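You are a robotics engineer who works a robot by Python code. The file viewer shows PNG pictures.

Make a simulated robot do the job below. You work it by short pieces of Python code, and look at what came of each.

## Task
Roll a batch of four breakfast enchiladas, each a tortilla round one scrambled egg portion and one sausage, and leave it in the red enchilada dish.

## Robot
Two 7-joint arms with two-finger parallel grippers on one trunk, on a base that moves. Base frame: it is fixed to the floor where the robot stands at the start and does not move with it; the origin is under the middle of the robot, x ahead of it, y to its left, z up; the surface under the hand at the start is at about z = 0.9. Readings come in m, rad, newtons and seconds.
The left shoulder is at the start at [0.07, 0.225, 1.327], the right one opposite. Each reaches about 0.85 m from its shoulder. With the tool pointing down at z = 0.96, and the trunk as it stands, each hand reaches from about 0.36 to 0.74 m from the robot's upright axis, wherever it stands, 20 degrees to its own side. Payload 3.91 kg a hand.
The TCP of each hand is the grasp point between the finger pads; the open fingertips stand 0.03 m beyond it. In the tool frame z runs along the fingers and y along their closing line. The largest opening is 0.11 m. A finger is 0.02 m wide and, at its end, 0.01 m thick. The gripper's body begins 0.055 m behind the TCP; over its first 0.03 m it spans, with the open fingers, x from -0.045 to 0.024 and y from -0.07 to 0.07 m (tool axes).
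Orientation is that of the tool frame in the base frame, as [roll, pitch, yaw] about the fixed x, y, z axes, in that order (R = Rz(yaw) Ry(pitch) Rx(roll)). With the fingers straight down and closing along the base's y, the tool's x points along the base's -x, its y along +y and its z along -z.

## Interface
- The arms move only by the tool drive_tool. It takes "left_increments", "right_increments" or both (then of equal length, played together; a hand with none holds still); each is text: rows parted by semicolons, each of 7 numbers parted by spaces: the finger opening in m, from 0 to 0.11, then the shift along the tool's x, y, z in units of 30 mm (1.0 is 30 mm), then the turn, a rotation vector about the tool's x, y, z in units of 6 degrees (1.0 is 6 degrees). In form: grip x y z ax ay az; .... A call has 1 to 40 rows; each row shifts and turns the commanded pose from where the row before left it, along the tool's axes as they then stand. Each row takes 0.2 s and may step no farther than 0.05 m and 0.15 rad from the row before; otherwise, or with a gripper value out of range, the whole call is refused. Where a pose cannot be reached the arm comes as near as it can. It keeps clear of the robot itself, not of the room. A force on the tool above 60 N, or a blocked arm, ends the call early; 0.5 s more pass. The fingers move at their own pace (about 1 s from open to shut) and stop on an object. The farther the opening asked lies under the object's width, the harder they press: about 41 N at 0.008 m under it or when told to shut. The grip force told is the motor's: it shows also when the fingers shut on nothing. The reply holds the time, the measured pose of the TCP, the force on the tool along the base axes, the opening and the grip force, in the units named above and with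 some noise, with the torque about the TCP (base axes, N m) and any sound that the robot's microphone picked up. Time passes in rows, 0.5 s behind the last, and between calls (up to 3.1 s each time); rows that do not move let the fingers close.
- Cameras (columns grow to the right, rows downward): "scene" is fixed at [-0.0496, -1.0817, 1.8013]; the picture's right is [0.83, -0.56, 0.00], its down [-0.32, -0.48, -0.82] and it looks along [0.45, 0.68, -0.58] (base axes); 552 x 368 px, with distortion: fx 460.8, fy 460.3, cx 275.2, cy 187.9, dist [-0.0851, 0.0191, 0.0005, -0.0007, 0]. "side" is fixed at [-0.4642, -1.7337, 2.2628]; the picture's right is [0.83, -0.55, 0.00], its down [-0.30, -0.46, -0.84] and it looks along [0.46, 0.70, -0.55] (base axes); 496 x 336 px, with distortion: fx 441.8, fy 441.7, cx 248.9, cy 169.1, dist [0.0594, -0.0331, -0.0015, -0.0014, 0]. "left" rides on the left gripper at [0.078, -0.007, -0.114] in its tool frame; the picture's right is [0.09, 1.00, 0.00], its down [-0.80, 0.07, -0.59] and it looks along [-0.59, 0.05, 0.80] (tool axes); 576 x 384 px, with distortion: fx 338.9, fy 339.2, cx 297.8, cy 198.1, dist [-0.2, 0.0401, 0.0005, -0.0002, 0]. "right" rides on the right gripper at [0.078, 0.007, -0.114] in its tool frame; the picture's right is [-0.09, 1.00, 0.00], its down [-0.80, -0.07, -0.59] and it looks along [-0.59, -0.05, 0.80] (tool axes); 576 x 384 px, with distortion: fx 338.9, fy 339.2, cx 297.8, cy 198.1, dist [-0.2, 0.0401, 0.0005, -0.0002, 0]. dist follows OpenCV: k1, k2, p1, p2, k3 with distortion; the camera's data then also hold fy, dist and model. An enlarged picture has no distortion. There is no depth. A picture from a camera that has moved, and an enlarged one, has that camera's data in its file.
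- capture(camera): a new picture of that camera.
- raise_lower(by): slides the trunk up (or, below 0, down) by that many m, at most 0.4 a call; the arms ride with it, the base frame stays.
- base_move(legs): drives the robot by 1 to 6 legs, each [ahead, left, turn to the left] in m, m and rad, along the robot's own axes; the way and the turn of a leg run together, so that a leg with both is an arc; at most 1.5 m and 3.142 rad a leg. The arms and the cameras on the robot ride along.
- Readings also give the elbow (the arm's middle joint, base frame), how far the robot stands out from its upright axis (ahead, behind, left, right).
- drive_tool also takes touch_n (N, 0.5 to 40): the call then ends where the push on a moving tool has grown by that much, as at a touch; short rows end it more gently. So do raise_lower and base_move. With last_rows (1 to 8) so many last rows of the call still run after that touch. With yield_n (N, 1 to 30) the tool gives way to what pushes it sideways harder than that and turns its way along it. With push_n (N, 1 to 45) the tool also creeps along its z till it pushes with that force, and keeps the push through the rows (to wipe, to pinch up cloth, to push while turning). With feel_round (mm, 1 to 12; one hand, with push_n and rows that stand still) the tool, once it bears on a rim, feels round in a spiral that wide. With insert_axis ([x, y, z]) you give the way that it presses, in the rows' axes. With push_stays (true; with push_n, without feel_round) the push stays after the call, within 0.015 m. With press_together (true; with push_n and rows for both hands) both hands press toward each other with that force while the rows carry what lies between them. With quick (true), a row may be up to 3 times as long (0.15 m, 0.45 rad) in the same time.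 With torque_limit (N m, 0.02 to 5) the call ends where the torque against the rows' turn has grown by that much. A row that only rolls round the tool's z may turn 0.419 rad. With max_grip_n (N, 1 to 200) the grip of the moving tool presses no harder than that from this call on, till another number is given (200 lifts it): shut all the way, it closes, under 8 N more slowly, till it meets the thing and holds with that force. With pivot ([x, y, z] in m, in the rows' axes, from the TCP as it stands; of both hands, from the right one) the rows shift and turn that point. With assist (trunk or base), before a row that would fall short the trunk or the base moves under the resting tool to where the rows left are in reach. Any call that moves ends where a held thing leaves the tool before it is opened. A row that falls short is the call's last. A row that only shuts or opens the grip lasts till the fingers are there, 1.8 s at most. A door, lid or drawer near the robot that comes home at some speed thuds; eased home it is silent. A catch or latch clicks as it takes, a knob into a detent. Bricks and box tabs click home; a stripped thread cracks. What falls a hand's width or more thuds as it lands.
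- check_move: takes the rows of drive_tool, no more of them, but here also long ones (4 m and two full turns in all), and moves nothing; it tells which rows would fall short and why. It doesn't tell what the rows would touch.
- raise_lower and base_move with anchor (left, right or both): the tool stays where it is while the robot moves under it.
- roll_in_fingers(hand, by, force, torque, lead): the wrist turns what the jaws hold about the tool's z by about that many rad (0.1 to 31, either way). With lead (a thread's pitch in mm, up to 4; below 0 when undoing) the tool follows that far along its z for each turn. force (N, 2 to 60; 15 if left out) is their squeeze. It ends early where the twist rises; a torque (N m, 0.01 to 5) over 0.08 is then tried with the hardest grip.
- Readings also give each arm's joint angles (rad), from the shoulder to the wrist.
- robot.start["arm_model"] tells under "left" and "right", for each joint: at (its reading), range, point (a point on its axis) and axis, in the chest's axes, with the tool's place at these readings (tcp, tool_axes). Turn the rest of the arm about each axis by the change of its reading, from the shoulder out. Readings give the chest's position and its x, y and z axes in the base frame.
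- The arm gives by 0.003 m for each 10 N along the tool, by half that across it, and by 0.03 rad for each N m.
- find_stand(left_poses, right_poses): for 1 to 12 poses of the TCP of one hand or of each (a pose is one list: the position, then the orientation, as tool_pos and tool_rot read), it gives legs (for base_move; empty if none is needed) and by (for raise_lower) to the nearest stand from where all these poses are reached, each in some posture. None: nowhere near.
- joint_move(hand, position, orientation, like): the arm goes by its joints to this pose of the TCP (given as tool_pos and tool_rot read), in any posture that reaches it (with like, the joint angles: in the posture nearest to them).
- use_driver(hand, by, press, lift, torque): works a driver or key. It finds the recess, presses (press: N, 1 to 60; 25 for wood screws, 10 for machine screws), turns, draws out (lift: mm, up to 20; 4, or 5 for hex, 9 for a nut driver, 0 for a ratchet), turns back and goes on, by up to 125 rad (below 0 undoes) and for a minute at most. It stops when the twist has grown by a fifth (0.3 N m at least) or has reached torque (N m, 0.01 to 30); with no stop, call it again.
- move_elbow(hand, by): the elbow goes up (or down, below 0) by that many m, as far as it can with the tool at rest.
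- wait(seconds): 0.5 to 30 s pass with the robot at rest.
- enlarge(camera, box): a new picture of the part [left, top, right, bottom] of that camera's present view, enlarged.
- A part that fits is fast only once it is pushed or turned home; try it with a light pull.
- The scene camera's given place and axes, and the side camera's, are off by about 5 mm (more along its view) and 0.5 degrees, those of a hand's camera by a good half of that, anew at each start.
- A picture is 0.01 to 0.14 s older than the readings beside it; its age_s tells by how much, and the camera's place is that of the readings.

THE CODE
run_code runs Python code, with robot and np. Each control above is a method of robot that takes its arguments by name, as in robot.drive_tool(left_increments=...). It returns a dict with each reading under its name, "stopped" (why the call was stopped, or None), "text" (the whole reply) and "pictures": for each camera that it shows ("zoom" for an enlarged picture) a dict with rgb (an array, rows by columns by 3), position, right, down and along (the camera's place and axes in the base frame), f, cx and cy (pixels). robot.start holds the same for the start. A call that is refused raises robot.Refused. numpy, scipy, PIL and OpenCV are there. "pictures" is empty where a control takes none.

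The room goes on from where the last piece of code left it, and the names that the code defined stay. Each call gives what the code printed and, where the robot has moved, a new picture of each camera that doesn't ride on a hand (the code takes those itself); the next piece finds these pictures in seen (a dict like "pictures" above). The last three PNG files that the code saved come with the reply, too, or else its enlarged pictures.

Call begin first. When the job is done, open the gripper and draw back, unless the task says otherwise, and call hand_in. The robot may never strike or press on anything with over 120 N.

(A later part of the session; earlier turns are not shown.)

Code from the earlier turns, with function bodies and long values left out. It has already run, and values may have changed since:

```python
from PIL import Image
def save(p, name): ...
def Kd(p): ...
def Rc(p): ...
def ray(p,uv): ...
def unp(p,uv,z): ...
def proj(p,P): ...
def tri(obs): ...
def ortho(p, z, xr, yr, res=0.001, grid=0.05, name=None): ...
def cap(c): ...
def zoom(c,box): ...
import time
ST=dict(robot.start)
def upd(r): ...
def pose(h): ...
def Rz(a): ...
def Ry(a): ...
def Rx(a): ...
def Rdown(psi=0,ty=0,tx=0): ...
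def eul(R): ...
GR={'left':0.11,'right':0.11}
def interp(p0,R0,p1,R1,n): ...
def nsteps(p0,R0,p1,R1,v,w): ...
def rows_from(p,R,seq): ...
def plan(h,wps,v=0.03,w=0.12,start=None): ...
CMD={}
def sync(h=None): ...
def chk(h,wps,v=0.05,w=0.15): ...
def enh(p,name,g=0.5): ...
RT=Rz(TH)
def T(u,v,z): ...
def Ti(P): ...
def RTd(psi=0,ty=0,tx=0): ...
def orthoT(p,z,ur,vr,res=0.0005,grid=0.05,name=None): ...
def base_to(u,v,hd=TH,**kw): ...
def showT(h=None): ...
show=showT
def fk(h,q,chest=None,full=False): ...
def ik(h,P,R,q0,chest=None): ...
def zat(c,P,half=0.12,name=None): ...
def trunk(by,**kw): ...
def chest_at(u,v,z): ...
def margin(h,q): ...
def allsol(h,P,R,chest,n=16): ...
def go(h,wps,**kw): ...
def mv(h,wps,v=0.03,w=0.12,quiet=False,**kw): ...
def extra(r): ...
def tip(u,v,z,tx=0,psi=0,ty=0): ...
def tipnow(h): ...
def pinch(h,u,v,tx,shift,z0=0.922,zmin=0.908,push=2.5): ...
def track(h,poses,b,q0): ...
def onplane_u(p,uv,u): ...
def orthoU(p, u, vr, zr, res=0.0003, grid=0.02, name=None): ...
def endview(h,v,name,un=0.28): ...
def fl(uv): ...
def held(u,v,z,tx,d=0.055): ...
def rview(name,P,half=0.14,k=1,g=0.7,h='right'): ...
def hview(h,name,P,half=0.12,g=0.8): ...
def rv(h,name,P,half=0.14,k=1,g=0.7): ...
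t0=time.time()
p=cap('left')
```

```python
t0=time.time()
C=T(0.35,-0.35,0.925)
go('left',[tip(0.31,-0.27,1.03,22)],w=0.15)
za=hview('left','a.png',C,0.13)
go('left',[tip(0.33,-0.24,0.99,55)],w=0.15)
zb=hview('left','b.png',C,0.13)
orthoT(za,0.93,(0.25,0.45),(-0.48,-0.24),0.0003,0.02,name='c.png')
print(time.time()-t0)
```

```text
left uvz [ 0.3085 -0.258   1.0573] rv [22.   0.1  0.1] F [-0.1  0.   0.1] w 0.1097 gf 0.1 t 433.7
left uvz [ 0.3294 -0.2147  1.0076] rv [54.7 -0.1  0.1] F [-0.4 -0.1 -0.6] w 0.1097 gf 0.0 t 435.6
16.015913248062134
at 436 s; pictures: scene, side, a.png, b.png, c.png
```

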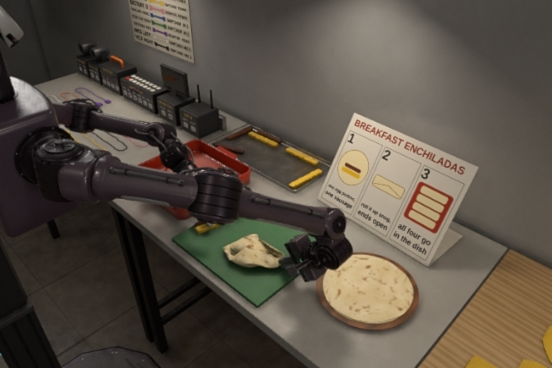

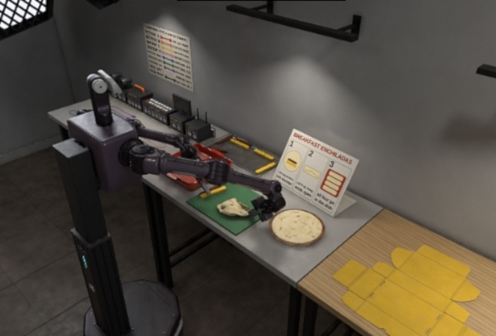

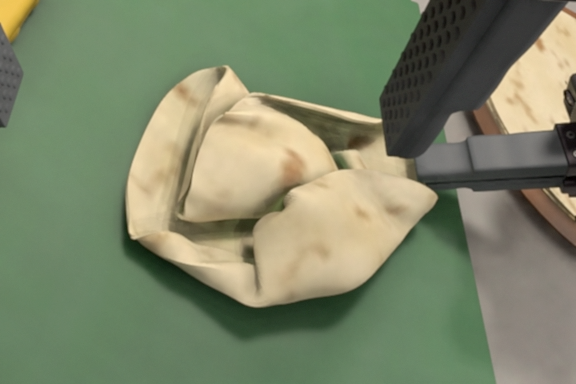

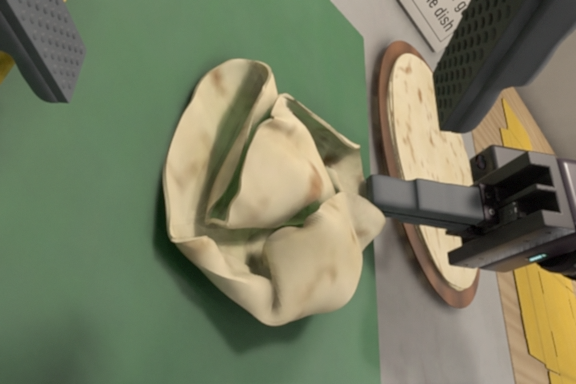

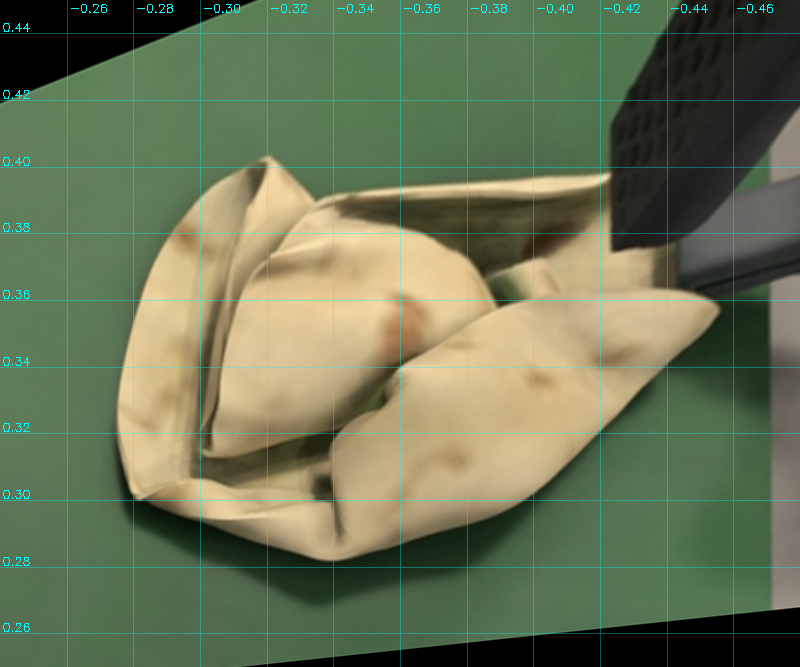

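```python
def trif(obs):
    X,e=tri([(p,fl(uv)) for p,uv in obs]); print(np.round(Ti(X),4),[list(x) for x in e]); return Ti(X)
trif([(za,(130,236)),(zb,(171,238))])
trif([(za,(186,92)),(zb,(221,80))])
trif([(za,(226,67)),(zb,(268,68))])
trif([(za,(181,217)),(zb,(212,222))])
trif([(za,(291,164)),(zb,(314,181))])
trif([(za,(260,305)),(zb,(275,324))])
trif([(za,(248,95)),(zb,(281,96))])
trif([(za,(436,196)),(zb,(384,217))])
for z in (0.915,0.925,0.935):
    print(z,np.round(Ti(unp(za,[fl((127,195)),fl((140,145)),fl((160,105))],z)),3).tolist(),np.round(Ti(unp(zb,[fl((163,185)),fl((175,135)),fl((195,95))],z)),3).tolist())
```

```text
[ 0.3027 -0.2822  0.9218] [[np.float64(0.3), np.float64(-1.7)], [np.float64(-0.7), np.float64(2.0)]]
[ 0.3853 -0.3021  0.9184] [[np.float64(0.0), np.float64(-1.5)], [np.float64(-0.6), np.float64(1.6)]]
[ 0.3961 -0.3175  0.9362] [[np.float64(-0.0), np.float64(-2.0)], [np.float64(-0.7), np.float64(2.0)]]
[ 0.3156 -0.3052  0.9219] [[np.float64(0.3), np.float64(-2.4)], [np.float64(-0.8), np.float64(2.6)]]
[ 0.3456 -0.3515  0.9447] [[np.float64(0.0), np.float64(-0.8)], [np.float64(-0.3), np.float64(0.9)]]
[ 0.2818 -0.3418  0.9326] [[np.float64(0.2), np.float64(-1.5)], [np.float64(-0.4), np.float64(1.6)]]
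[ 0.385  -0.3315  0.9353] [[np.float64(-0.0), np.float64(0.9)], [np.float64(0.2), np.float64(-0.8)]]
[ 0.3538 -0.4457  0.9395] [[np.float64(0.1), np.float64(2.8)], [np.float64(0.4), np.float64(-2.4)]]
0.915 [[0.324, -0.279, 0.915], [0.351, -0.282, 0.915], [0.376, -0.289, 0.915]] [[0.323, -0.279, 0.915], [0.346, -0.281, 0.915], [0.37, -0.289, 0.915]]
0.925 [[0.32, -0.277, 0.925], [0.346, -0.28, 0.925], [0.37, -0.287, 0.925]] [[0.318, -0.27, 0.925], [0.34, -0.271, 0.925], [0.363, -0.279, 0.925]]
0.935 [[0.317, -0.275, 0.935], [0.341, -0.277, 0.935], [0.364, -0.284, 0.935]] [[0.314, -0.26, 0.935], [0.334, -0.262, 0.935], [0.355, -0.269, 0.935]]
at 436 s; pictures: none, as the robot has not moved
```

```python
t0=time.time()
go('left',[tip(0.37,-0.06,1.06,15)+(0.019,)],w=0.15)
base_to(-0.11,-0.27,anchor='right'); show()
go('left',[tip(0.35,-0.2885,1.0,3),tip(0.35,-0.2885,0.945,3),(None,None,0.019,1)],max_grip_n=200)
save(cap('left'),'a.png')
pinch('left',0.35,-0.2885,3,0.0,z0=0.925)
save(cap('left'),'b.png')
go('left',[tip(0.35,-0.275,0.935,15)],v=0.008)
save(cap('left'),'c.png')
print(time.time()-t0)
```

```text
left uvz [ 0.3679 -0.0508  1.0883] rv [14.9 -0.1  0.2] F [ 0.2 -0.2  0. ] w 0.0193 gf 0.1 t 437.6
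base [-0.1134 -0.2712  0.    ] 11.974817918234205
left uvz [ 0.3662 -0.3005  1.0904] rv [14.9 -0.1  0.2] F [-0.5  0.3 -0.7] w 0.0193 gf 0.1 t 443.8
right uvz [ 0.3712 -0.4691  0.9488] rv [-47.7   0.2   0.2] F [1.  0.5 0. ] w 0.0018 gf 17.1 t 443.8
left uvz [ 0.3496 -0.2868  0.974 ] rv [ 3.  -0.2  0.1] F [ 0.6  0.3 -0.2] w 0.0193 gf 0.0 t 446.1
  >> stopped in row 7 (left hand): the force on the tool changed by as much as was asked; the commanded pose now lies on the row's line, as far along as the tool got
left uvz [ 0.3504 -0.288   0.9445] rv [ 3.1 -0.4  0. ] F [ 0.9 -0.4  2.1] w 0.0193 gf 0.0 t 449.9
left uvz [ 0.3498 -0.2887  0.9443] rv [ 3.4 -0.1 -0. ] F [ 0.8 -1.2  4.4] w 0.0001 gf 12.6 t 452.2
tip [ 0.3499 -0.2905  0.9144]
left uvz [ 0.3507 -0.2679  0.9632] rv [15.  -0.1 -0.1] F [-0.2  0.2  0.6] w 0.0001 gf 12.3 t 453.5
58.267932653427124
at 453 s; pictures: scene, side, a.png, b.png, c.png
```

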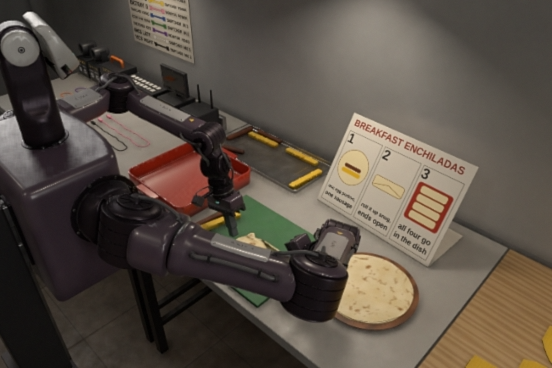

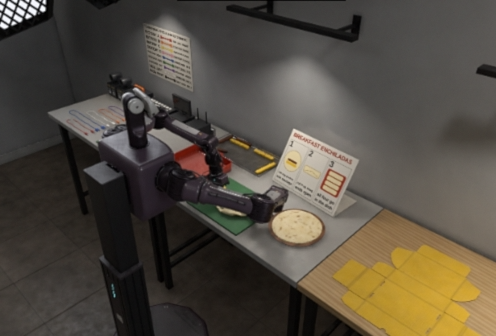

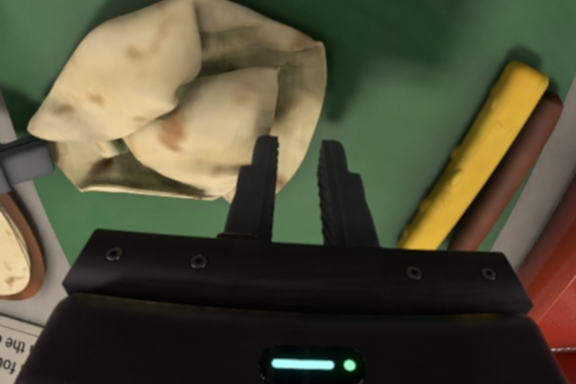

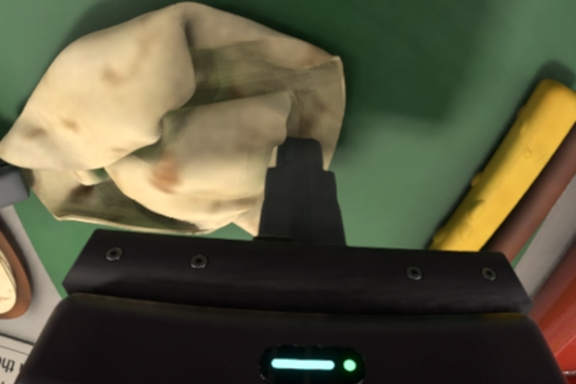

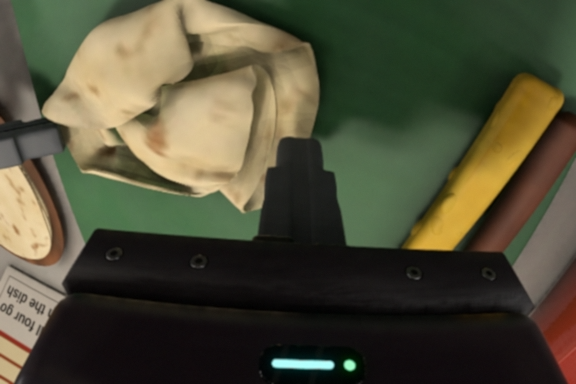

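```python
t0=time.time()
def pinch(h,u,v,tx,shift,z0=0.922,zmin=0.908,push=2.5,psi=0):
    g=GR[h]
    mv(h,[tip(u,v,z0,tx,psi)],v=0.01,quiet=True)
    mv(h,[tip(u,v,zmin,tx,psi)],v=0.002,touch_n=2,quiet=True)
    mv(h,[(None,None,g,3)],push_n=push)
    P,R=CMD[h]; d=RT@Rz(psi)@np.array([0,shift,0])
    mv(h,[(None,None,0.0,1),(P+d,None,0.0,2),(None,None,0.0,1)],max_grip_n=15)
    print('tip',tipnow(h))
go('left',[tip(0.35,-0.287,0.97,0,-45)+(0.04,),tip(0.347,-0.287,0.95,0,-95)],w=0.15,max_grip_n=200)
p=cap('left'); orthoT(p,0.916,(0.25,0.45),(-0.40,-0.22),0.0003,0.02,name='a.png')
pinch('left',0.347,-0.288,0,0.0,z0=0.925,psi=-95)
save(cap('left'),'b.png')
print(time.time()-t0)
```

```text
left uvz [ 0.3475 -0.2897  0.9799] rv [ 0.2 -0.2 94.9] F [0.4 0.  0.3] w 0.0402 gf 0.0 t 456.3
  >> stopped in row 7 (left hand): the force on the tool changed by as much as was asked; the commanded pose now lies on the row's line, as far along as the tool got
left uvz [ 0.3476 -0.2902  0.9458] rv [ 0.2 -0.2 94.9] F [-0.4  0.2  1.7] w 0.0402 gf 0.1 t 459.9
left uvz [ 0.3488 -0.2896  0.9458] rv [ 0.1  0.  94.8] F [ 1.3 -1.   1.8] w 0.0003 gf 0.7 t 465.8
tip [ 0.3488 -0.2896  0.9158]
33.97294569015503
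at 466 s; pictures: scene, side, a.png, b.png
```

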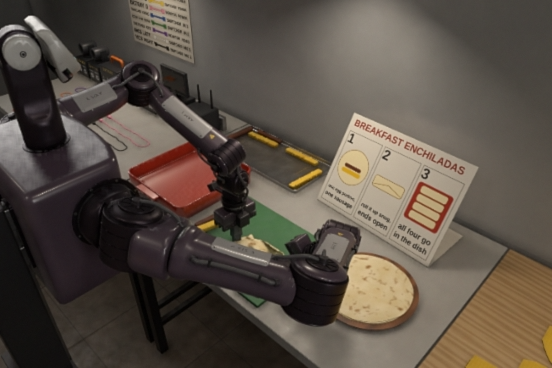

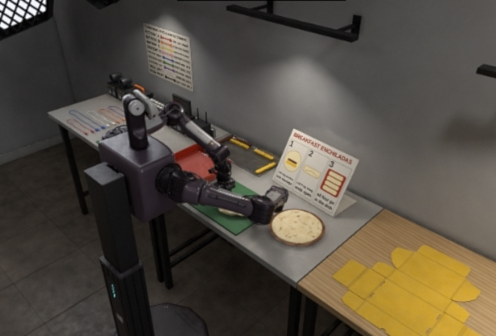

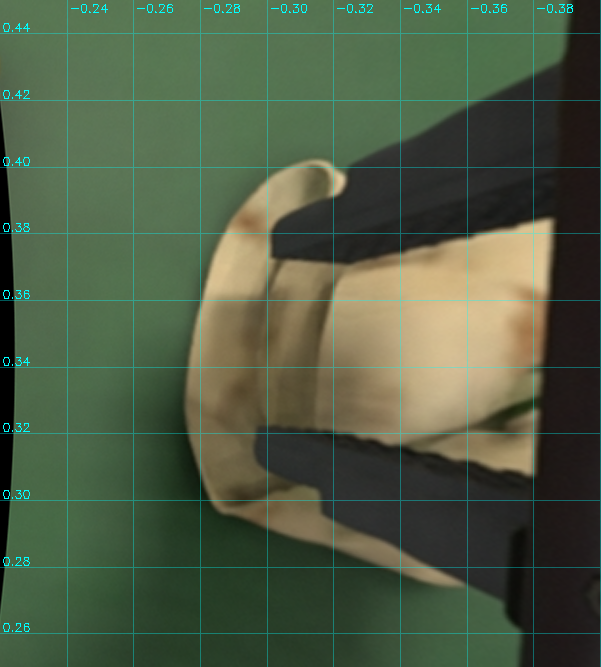

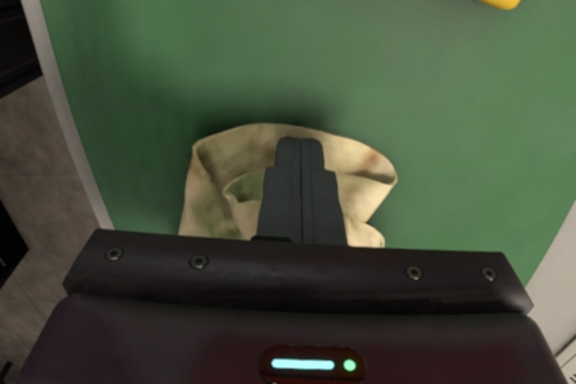

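```python
t0=time.time()
go('left',[tip(0.347,-0.288,0.96,0,-95)+(0.03,),tip(0.36,-0.30,1.0,0,-30)],w=0.15,max_grip_n=200)
p1=cap('left'); orthoT(p1,0.932,(0.30,0.45),(-0.40,-0.24),0.00025,0.02,name='a.png')
go('left',[tip(0.388,-0.313,0.95,0,-25)],w=0.15)
save(cap('left'),'b.png')
print(time.time()-t0)
```

```text
left uvz [ 0.3599 -0.3012  1.0292] rv [ 0.2 -0.3 29.8] F [-0.3  0.9 -0.6] w 0.03 gf 0.0 t 468.2
left uvz [ 0.3901 -0.3137  0.9787] rv [ 0.2 -0.3 25. ] F [-0.2  0.   0.9] w 0.03 gf 0.1 t 469.1
12.44378662109375
at 469 s; pictures: scene, side, a.png, b.png
```

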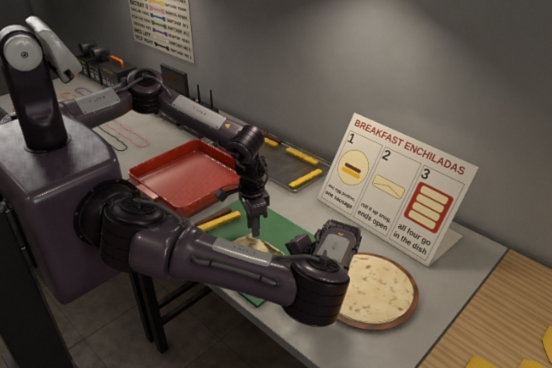

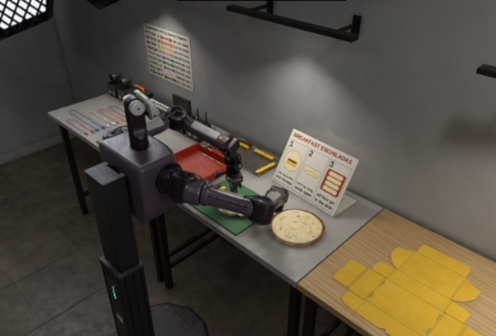

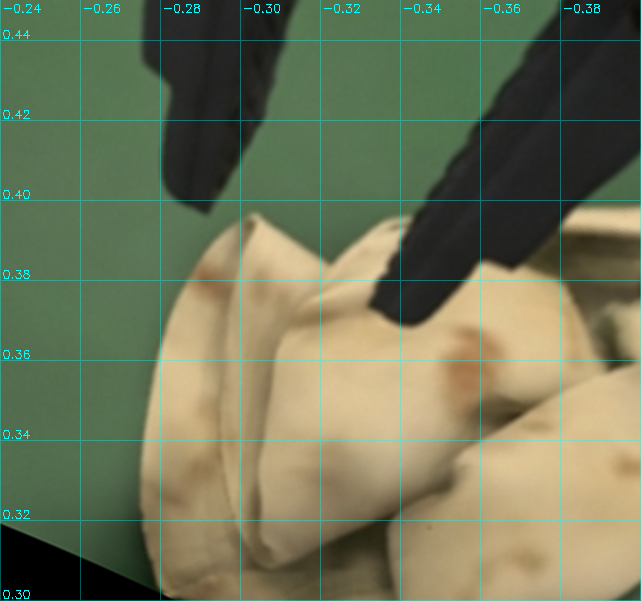

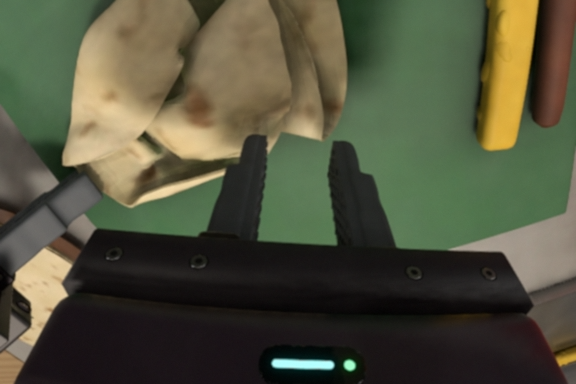

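```python
t0=time.time()
go('left',[tip(0.389,-0.301,0.94,2,-25)],v=0.01)
mv('left',[tip(0.389,-0.301,0.912,2,-25)],v=0.004,touch_n=2)
save(cap('left'),'a.png')
mv('left',[(None,None,0.0,1),(None,None,0.0,1)],max_grip_n=15)
go('left',[tip(0.389,-0.285,0.945,15,-20)],v=0.008)
save(cap('left'),'b.png')
print(time.time()-t0)
```

```text
left uvz [ 0.3891 -0.3022  0.9679] rv [ 1.8  0.  25. ] F [0.  0.1 0. ] w 0.03 gf 0.1 t 469.9
  >> stopped in row 7 (left hand): the force on the tool changed by as much as was asked; the commanded pose now lies on the row's line, as far along as the tool got
left uvz [ 0.3908 -0.3018  0.9469] rv [ 1.8  0.1 25. ] F [-1.1  0.   1.8] w 0.03 gf 0.1 t 471.8
left uvz [ 0.3914 -0.3022  0.9476] rv [ 1.8  0.4 25. ] F [-1.4 -0.5  0.7] w 0.004 gf 16.8 t 475.0
left uvz [ 0.3918 -0.2789  0.9734] rv [14.7  2.6 20.1] F [-0.2  0.9  0.2] w 0.0038 gf 15.7 t 477.0
30.963516235351562
at 477 s; pictures: scene, side, a.png, b.png
```

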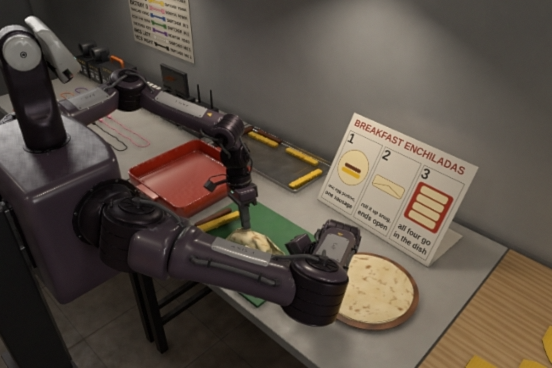

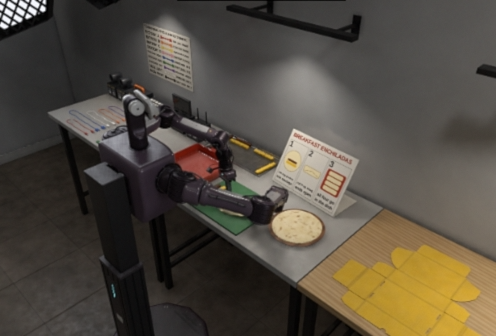

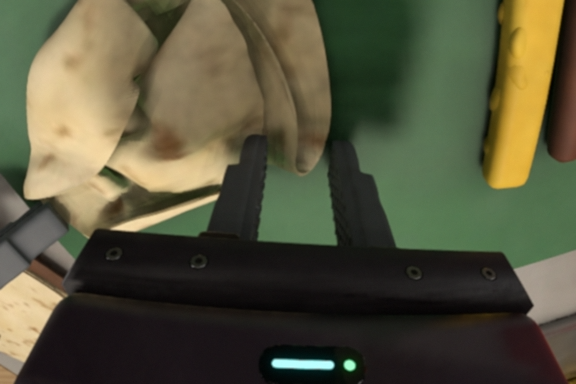

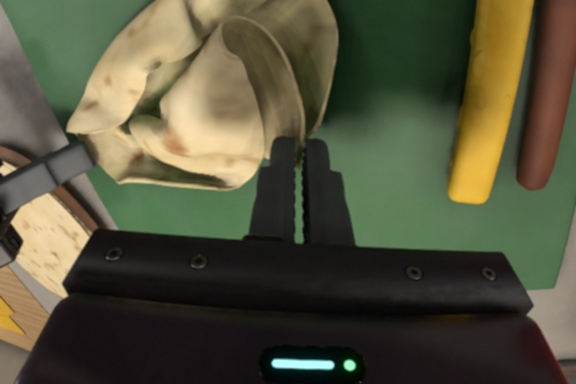

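```python
t0=time.time()
def mv2(wl,wr,v=0.02,w=0.12,check=True,**kw):
    seqs={'left':[],'right':[]}; cur={h:CMD[h] for h in seqs}; g=dict(GR)
    for a,b in zip(wl,wr):
        tg={'left':a,'right':b}; n=1
        for h in seqs:
            if tg[h] is None: tg[h]=cur[h]
            n=max(n,nsteps(*cur[h],tg[h][0],tg[h][1],v,w))
        for h in seqs:
            g1=tg[h][2] if len(tg[h])>2 and tg[h][2] is not None else g[h]
            seqs[h]+=[(p,R,g1) for p,R in interp(*cur[h],tg[h][0],tg[h][1],n)]
            cur[h]=(tg[h][0],tg[h][1]); g[h]=g1
    rows={h+'_increments':';'.join(rows_from(*CMD[h],seqs[h])) for h in seqs}
    if check:
        r=robot.check_move(**rows)
        if 'every row' not in r['text']: print('NOT MOVED',r['text']); raise RuntimeError('unreachable')
    r=upd(robot.drive_tool(**rows,**kw)); extra(r)
    for h in seqs: CMD[h]=cur[h]; GR[h]=g[h]
    if r['stopped']: sync()
    show(); return r
mv2([tip(0.385,-0.27,1.0,45,-5),tip(0.38,-0.25,1.04,60,0)],[tip(0.375,-0.44,1.0,-60),tip(0.38,-0.425,1.04,-70)])
save(cap('left'),'a.png')
mv('left',[tip(0.38,-0.205,1.04,60,0)],v=0.003,touch_n=2.5)
save(cap('left'),'b.png'); save(cap('right'),'c.png'); print(tipnow('left'),tipnow('right'))
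print(time.time()-t0)
```

```text
left uvz [ 0.3797 -0.2234  1.0545] rv [60.  -0.3  0. ] F [-0.2 -0.4  0.4] w 0.0037 gf 15.9 t 479.9
right uvz [ 0.3798 -0.4522  1.0516] rv [-70.   -0.2  -0.2] F [0. 0. 0.] w 0.0018 gf 17.2 t 479.9
left uvz [ 0.3796 -0.1793  1.054 ] rv [60.2 -0.2  0.1] F [-0.3 -1.4 -0.1] w 0.0037 gf 16.2 t 484.0
[ 0.3797 -0.2054  1.0391] [ 0.379  -0.4247  1.0407]
25.35895276069641
at 485 s; pictures: scene, side, a.png, b.png, c.png
```

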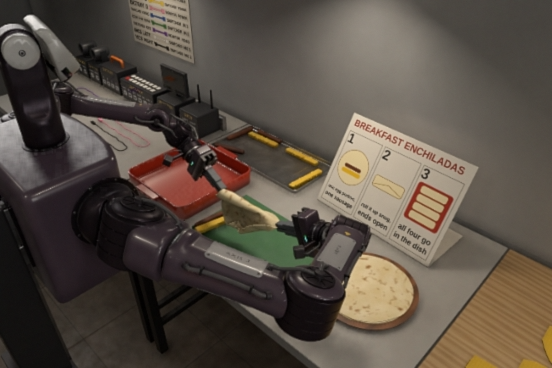

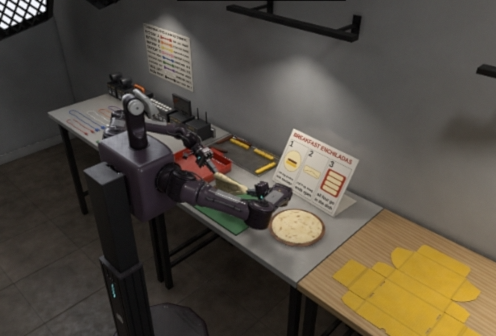

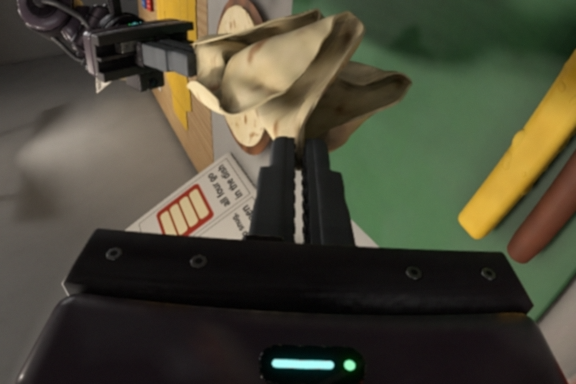

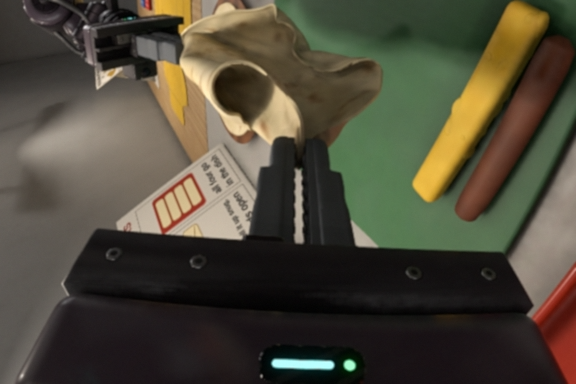

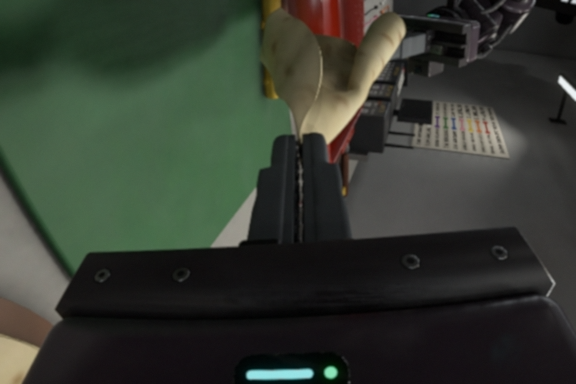

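```python
t0=time.time()
zat('scene',T(0.37,-0.31,1.03),0.16,'a.png')
mv2([tip(0.41,-0.235,1.0,55,0),tip(0.425,-0.243,0.945,45,0),tip(0.435,-0.243,0.928,42,0)],[tip(0.41,-0.45,1.0,-60),tip(0.425,-0.458,0.945,-50),tip(0.435,-0.458,0.928,-48)])
mv2([tip(0.435,-0.243,0.930,42,0)+(0.018,),tip(0.435,-0.243,0.930,42,0),tip(0.435,-0.243,0.930,42,0),tip(0.435,-0.243,0.930,42,0),tip(0.435,-0.222,0.95,42,0),tip(0.42,-0.2,1.0,35,0)],[None,None,None,None,None,None],max_grip_n=200)
go('left',[tip(0.35,-0.29,1.04,18)+(0.11,)],w=0.15)
za=hview('left','b.png',T(0.40,-0.35,0.92),0.15)
orthoT(za,0.925,(0.26,0.52),(-0.49,-0.21),0.0004,0.02,name='c.png')
print(time.time()-t0)
```

```text
left uvz [ 0.435  -0.2253  0.9498] rv [42.4  0.   0.2] F [ 0.9 -1.9  0.9] w 0.0037 gf 15.1 t 487.0
right uvz [ 0.4354 -0.4814  0.9482] rv [-48.   -0.2   0.1] F [0.2 2.  0. ] w 0.0018 gf 17.0 t 487.0
left uvz [ 0.4203 -0.1842  1.0241] rv [35.3 -0.1  0. ] F [0. 0. 0.] w 0.018 gf 0.0 t 490.2
right uvz [ 0.4355 -0.4812  0.9483] rv [-48.2  -0.1   0.2] F [-0.4  0.5  0.7] w 0.0016 gf 40.7 t 490.2
left uvz [ 0.3497 -0.2829  1.0684] rv [18.1 -0.1 -0.2] F [0.2 0.4 0.1] w 0.1095 gf 0.2 t 491.8
25.05704164505005
at 492 s; pictures: scene, side, a.png, b.png, c.png
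```

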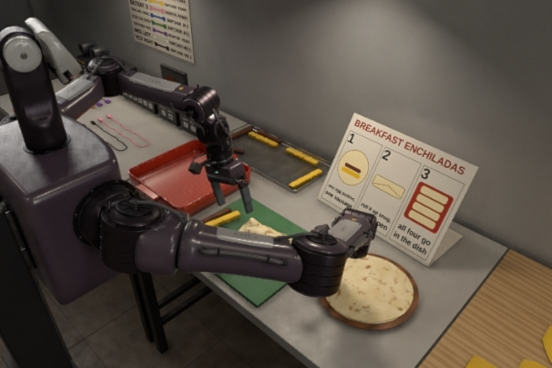

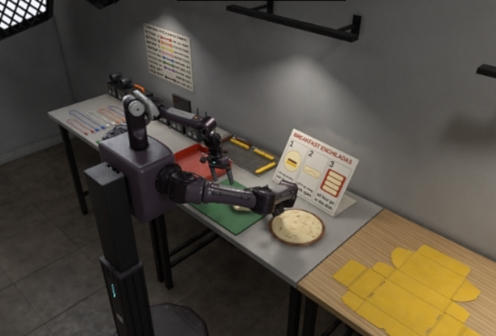

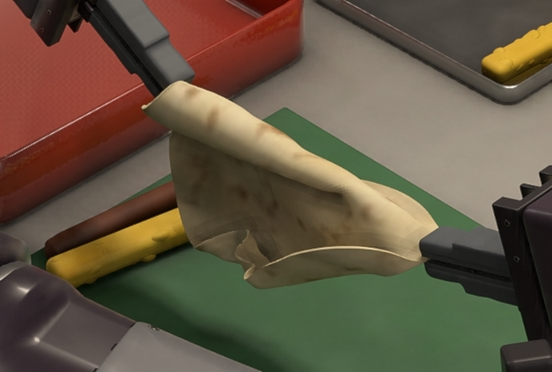

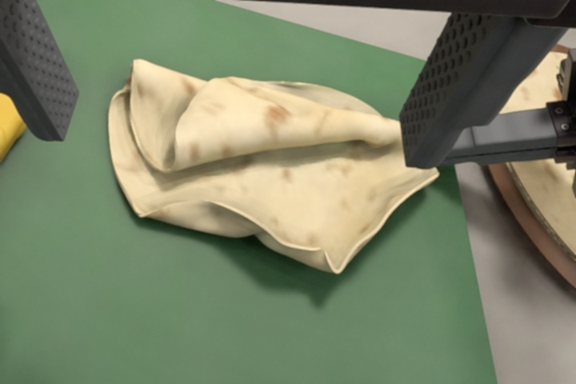

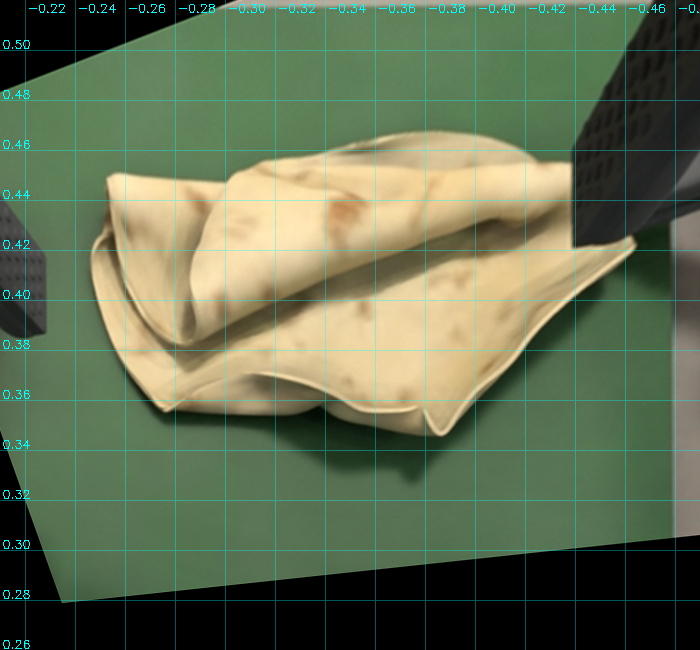

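```python
t0=time.time()
mv('right',[tip(0.435,-0.458,0.930,-48)+(0.016,1),(None,None,0.016,1),tip(0.435,-0.485,0.945,-48),tip(0.40,-0.52,1.03,-35)+(0.03,)])
go('left',[tip(0.44,-0.25,1.0,0,-90,-15)],w=0.15)
zb=hview('left','a.png',T(0.42,-0.33,0.925),0.11)
go('left',[tip(0.46,-0.32,1.02,0,-90,0)],w=0.15)
zc_=hview('left','b.png',T(0.42,-0.33,0.925),0.12)
orthoT(zc_,0.93,(0.32,0.50),(-0.47,-0.22),0.0003,0.02,name='c.png')
print(time.time()-t0)
```

```text
right uvz [ 0.3997 -0.5388  1.055 ] rv [-35.2  -0.2   0.2] F [-0.2  0.4 -0.3] w 0.0304 gf 0.0 t 494.8
left uvz [ 0.4411 -0.2436  1.0296] rv [ 11.8 -11.7  89.5] F [ 0.7 -0.2 -0.5] w 0.1095 gf 0.1 t 498.0
left uvz [ 0.4603 -0.3218  1.0509] rv [-0.1  0.  90. ] F [-0.2 -0.5  0.5] w 0.1095 gf 0.0 t 499.5
19.837810039520264
at 500 s; pictures: scene, side, a.png, b.png, c.png
```

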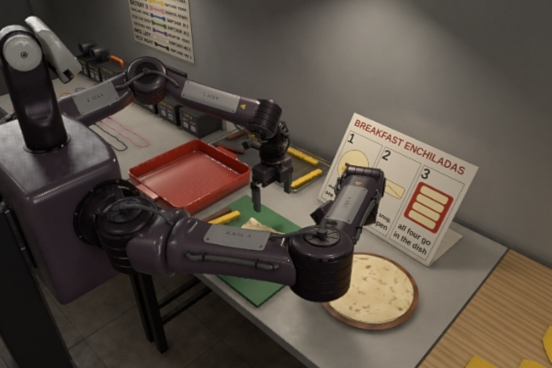

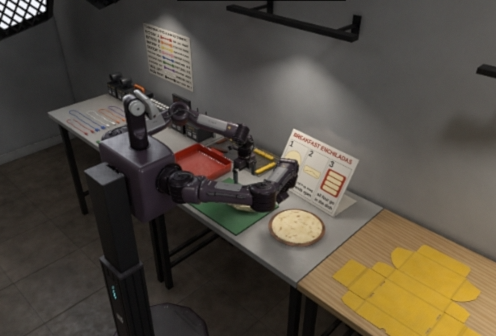

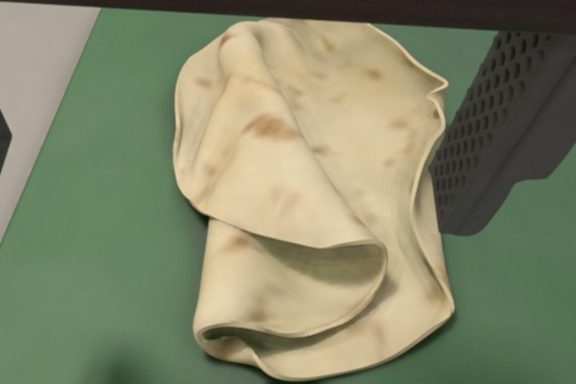

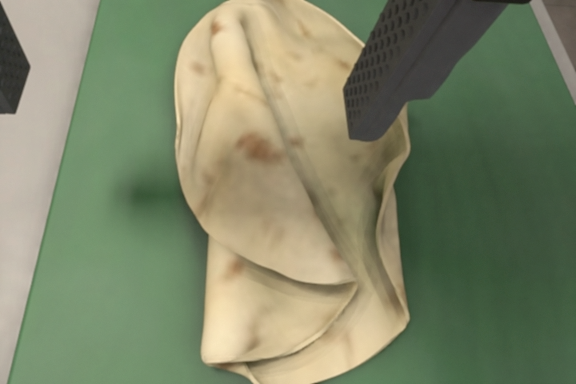

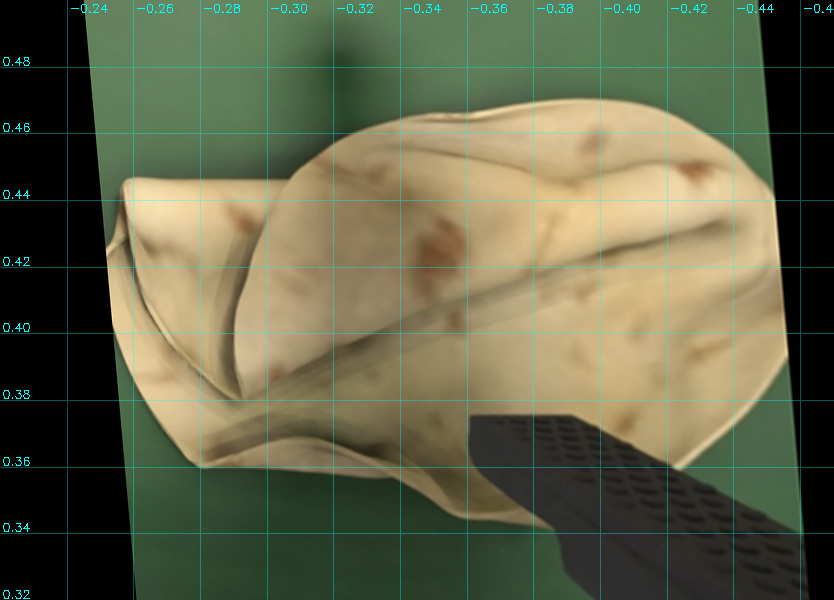

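```python
t0=time.time()
trif([(za,(338,271)),(zb,(447,84))]); trif([(za,(215,204)),(zb,(413,205)),(zc_,(379,225))])
go('left',[tip(0.459,-0.345,0.95,0,-90)+(0.023,),(None,None,0.023,1)],w=0.15,max_grip_n=200)
save(cap('left'),'a.png')
pinch('left',0.459,-0.345,2,0.0,z0=0.935,psi=-90)
go('left',[tip(0.47,-0.345,0.935,0,-90)],v=0.008)
save(cap('left'),'b.png')
print(time.time()-t0)
```

```text
[ 0.3434 -0.3796  0.943 ] [[np.float64(-3.4), np.float64(2.9)], [np.float64(-3.1), np.float64(-3.9)]]
[ 0.3675 -0.3147  0.9331] [[np.float64(-4.4), np.float64(0.4)], [np.float64(-0.1), np.float64(-0.9)], [np.float64(-1.1), np.float64(-4.4)]]
left uvz [ 0.4581 -0.3452  0.9797] rv [ 0.1 -0.2 90.1] F [-0.6  0.3  0.4] w 0.0234 gf 0.0 t 501.6
  >> left hand out of reach, approached as far as the arm can: row 2 (row 2: the arm would meet the robot's body; short by 0.007 m and 0.017 rad)
  >> left hand out of reach, approached as far as the arm can: row 1 (row 1: the arm would meet the robot's body; short by 0.0 m and 0.0 rad)
left uvz [ 0.4606 -0.3442  0.9664] rv [ 1.1  0.6 90.1] F [-0.1  0.6  0.5] w 0.0234 gf 0.0 t 506.4
left uvz [ 0.4605 -0.3453  0.9657] rv [ 1.3  0.9 90. ] F [ 0.1 -0.3  0.6] w 0.0 gf 6.4 t 508.8
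tip [ 0.4597 -0.3454  0.9357]
NOT MOVED: left hand would fall short: row 1 (row 1: the arm would meet the robot's body; short by 0.008 m and 0.017 rad; the last pose is in reach with the trunk moved by -0.05 m; with assist the robot looks for a place from which the rows are in reach)
Traceback (most recent call last):
  File "code98", line 7, in <module>
    go('left',[tip(0.47,-0.345,0.935,0,-90)],v=0.008)
    ~~^^^^^^^^^^^^^^^^^^^^^^^^^^^^^^^^^^^^^^^^^^^^^^^
  File "code21", line 6, in go
    print('NOT MOVED:',r['text']); raise RuntimeError('unreachable')
                                   ^^^^^^^^^^^^^^^^^^^^^^^^^^^^^^^^^
RuntimeError: unreachable
at 509 s; pictures: scene, side, a.png
```

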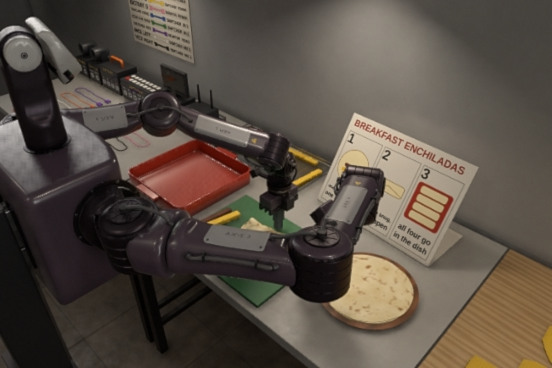

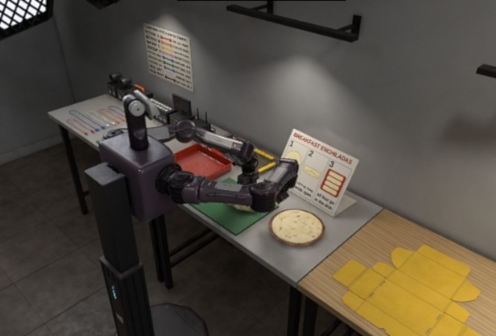

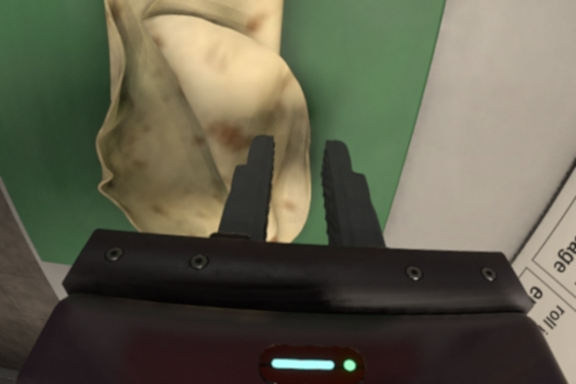

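```python
t0=time.time()
trunk(0.04)
go('left',[tip(0.42,-0.255,1.02,0,-90)+(0.023,)],max_grip_n=200)
go('right',[tip(0.36,-0.44,1.08,-30)])
base_to(-0.08,-0.36); trunk(-0.07); show()
print(ST['left_joint angles'])
go('left',[tip(0.459,-0.345,0.95,0,-90)+(0.023,)],w=0.15)
chk('left',[tip(0.459,-0.345,0.91,2,-90),tip(0.50,-0.345,0.95,0,-90)])
save(cap('left'),'a.png')
print(time.time()-t0)
```

```text
trunk [-0.853, 0.087] [-0.0471, -0.2904, 1.3567]
left uvz [ 0.4191 -0.2554  1.0521] rv [-0.1 -0.  89.8] F [-0.5 -1.1 -0.3] w 0.0231 gf 0.1 t 511.9
right uvz [ 0.3581 -0.4563  1.1077] rv [-30.1  -0.1   0.1] F [0.1 0.6 0.9] w 0.0304 gf 0.0 t 513.3
base [-0.078  -0.3577  0.    ] 12.146705256773451
trunk [-0.786, 0.154] [0.0013, -0.3692, 1.29]
left uvz [ 0.4513 -0.343   0.9821] rv [-0.2 -0.1 89.8] F [ 0.7 -0.1  0.3] w 0.0231 gf 0.0 t 517.0
right uvz [ 0.3905 -0.5455  1.0371] rv [-30.   -0.2  -0.2] F [-0.1 -0.5 -0.4] w 0.0304 gf 0.0 t 517.0
[1.805, 0.101, -2.082, 1.335, -1.141, 0.33, 1.25]
left uvz [ 0.4587 -0.3469  0.9801] rv [-0.2  0.  89.8] F [-0.2  1.   0.3] w 0.0231 gf 0.0 t 517.5
every row is in reach
13.373733282089233
at 518 s; pictures: scene, side, a.png
```

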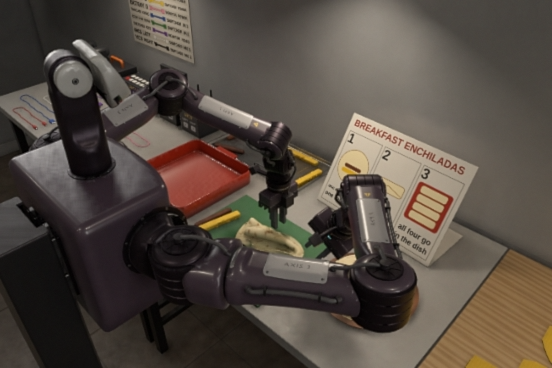

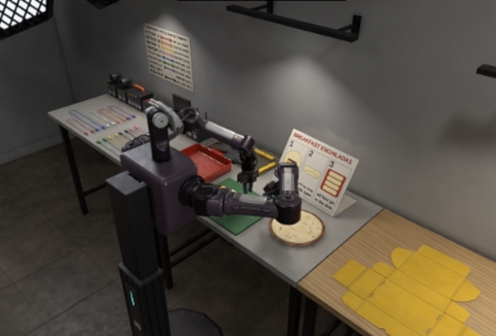

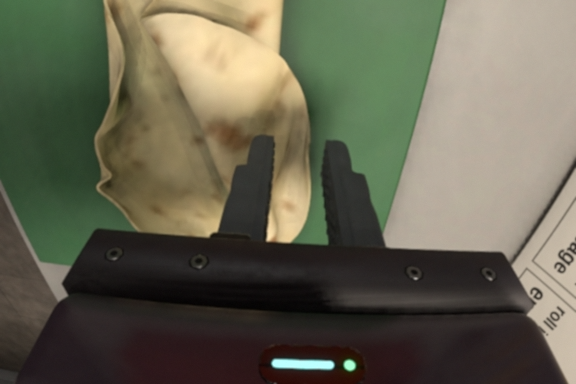

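```python
t0=time.time()
pinch('left',0.459,-0.345,2,0.0,z0=0.93,psi=-90)
go('left',[tip(0.475,-0.343,0.935,0,-90)],v=0.008)
save(cap('left'),'b.png')
print(time.time()-t0)
chk('right',[tip(0.34,-0.45,1.02,10,45),tip(0.33,-0.35,0.99,30,90),tip(0.37,-0.35,0.925,30,90)])
```

```text
>> stopped in row 9 (left hand): the force on the tool changed by as much as was asked; the commanded pose now lies on the row's line, as far along as the tool got
left uvz [ 0.461  -0.3473  0.9462] rv [ 1.5  1.6 89.9] F [-0.8 -0.8  2.1] w 0.0232 gf 0.4 t 522.0
left uvz [ 0.4623 -0.3469  0.9459] rv [ 1.8  1.4 89.9] F [-0.   0.3  2.5] w 0.002 gf 16.8 t 524.4
tip [ 0.4612 -0.347   0.9159]
left uvz [ 0.4766 -0.3459  0.9649] rv [ 0.2  0.3 89.9] F [-1.1 -0.3  0.5] w 0.002 gf 16.1 t 525.8
23.626157999038696
every row is in reach
at 526 s; pictures: scene, side, b.png
```

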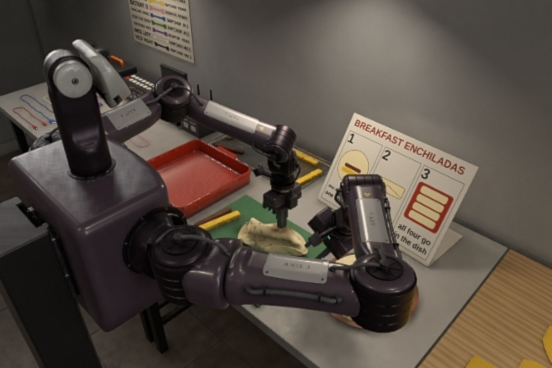

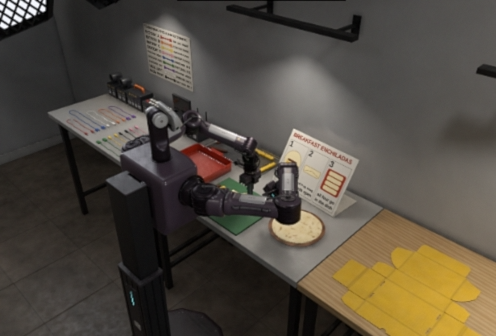

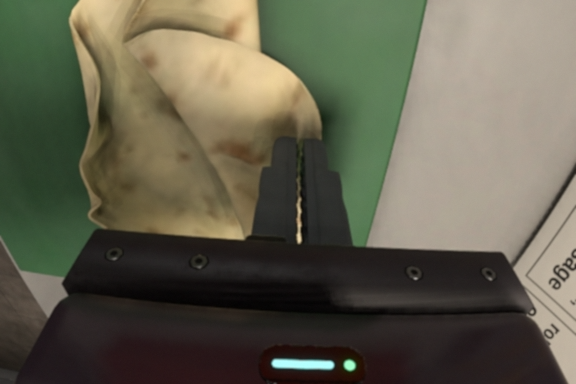

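```python
t0=time.time()
go('right',[tip(0.33,-0.46,1.02,10,45),tip(0.335,-0.35,0.985,30,90)],w=0.15)
pr=cap('right'); save(pr,'a.png'); orthoT(pr,0.935,(0.32,0.50),(-0.47,-0.22),0.0003,0.02,name='b.png')
orthoT(cap('left'),0.935,(0.32,0.50),(-0.47,-0.22),0.0003,0.02,name='c.png')
print(time.time()-t0)
```

```text
right uvz [ 0.3214 -0.3509  1.01  ] rv [ 23.5 -23.2 -87.9] F [-0.7 -0.3  1.5] w 0.0304 gf 0.1 t 529.7
14.750424861907959
at 530 s; pictures: scene, side, a.png, b.png, c.png
```

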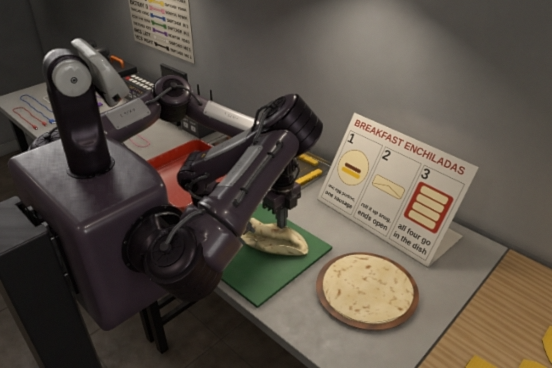

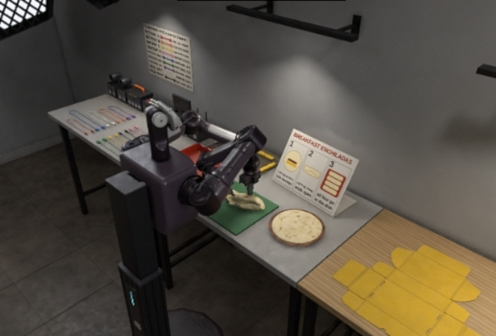

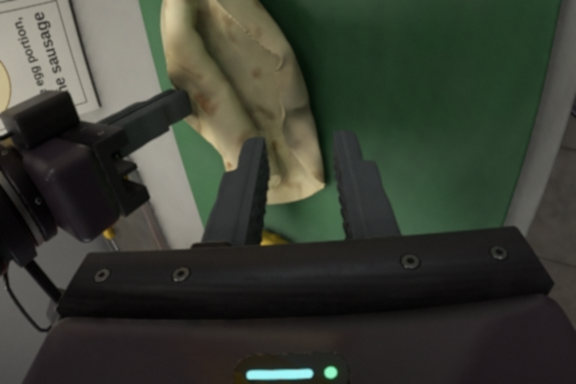

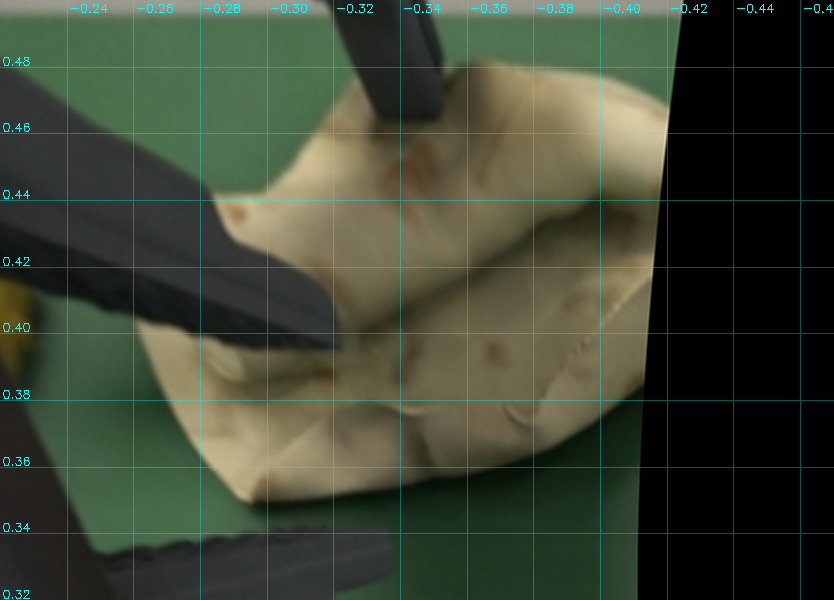

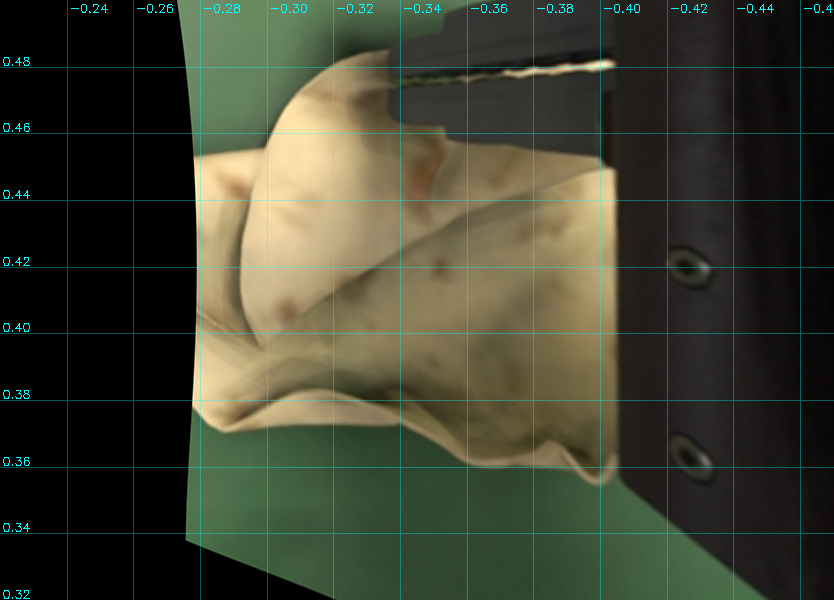

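```python
t0=time.time()
go('right',[tip(0.377,-0.34,0.955,35,90)+(0.023,),(None,None,0.023,1),tip(0.377,-0.34,0.9265,35,90)],v=0.01)
save(cap('left'),'a.png')
mv('right',[(None,None,0.0,1),tip(0.377,-0.34,0.923,35,90)+(0.0,2)],max_grip_n=15)
save(cap('left'),'b.png'); show()
print(time.time()-t0)
```

```text
right uvz [ 0.3622 -0.3399  0.9507] rv [ 27.6 -27.2 -86.9] F [-0.2 -0.4 -0.1] w 0.0235 gf 0.1 t 532.4
right uvz [ 0.3607 -0.34    0.9461] rv [ 27.4 -27.4 -86.8] F [-0.4 -0.  -0.3] w 0.0016 gf 14.6 t 535.2
left uvz [ 0.4749 -0.3436  0.9644] rv [ 0.2 -0.1 89.8] F [ 0.7 -0.5 -0.2] w 0.002 gf 16.6 t 535.2
right uvz [ 0.3607 -0.34    0.9461] rv [ 27.4 -27.4 -86.8] F [-0.4 -0.  -0.3] w 0.0016 gf 14.6 t 535.2
17.39332675933838
at 535 s; pictures: scene, side, a.png, b.png
```

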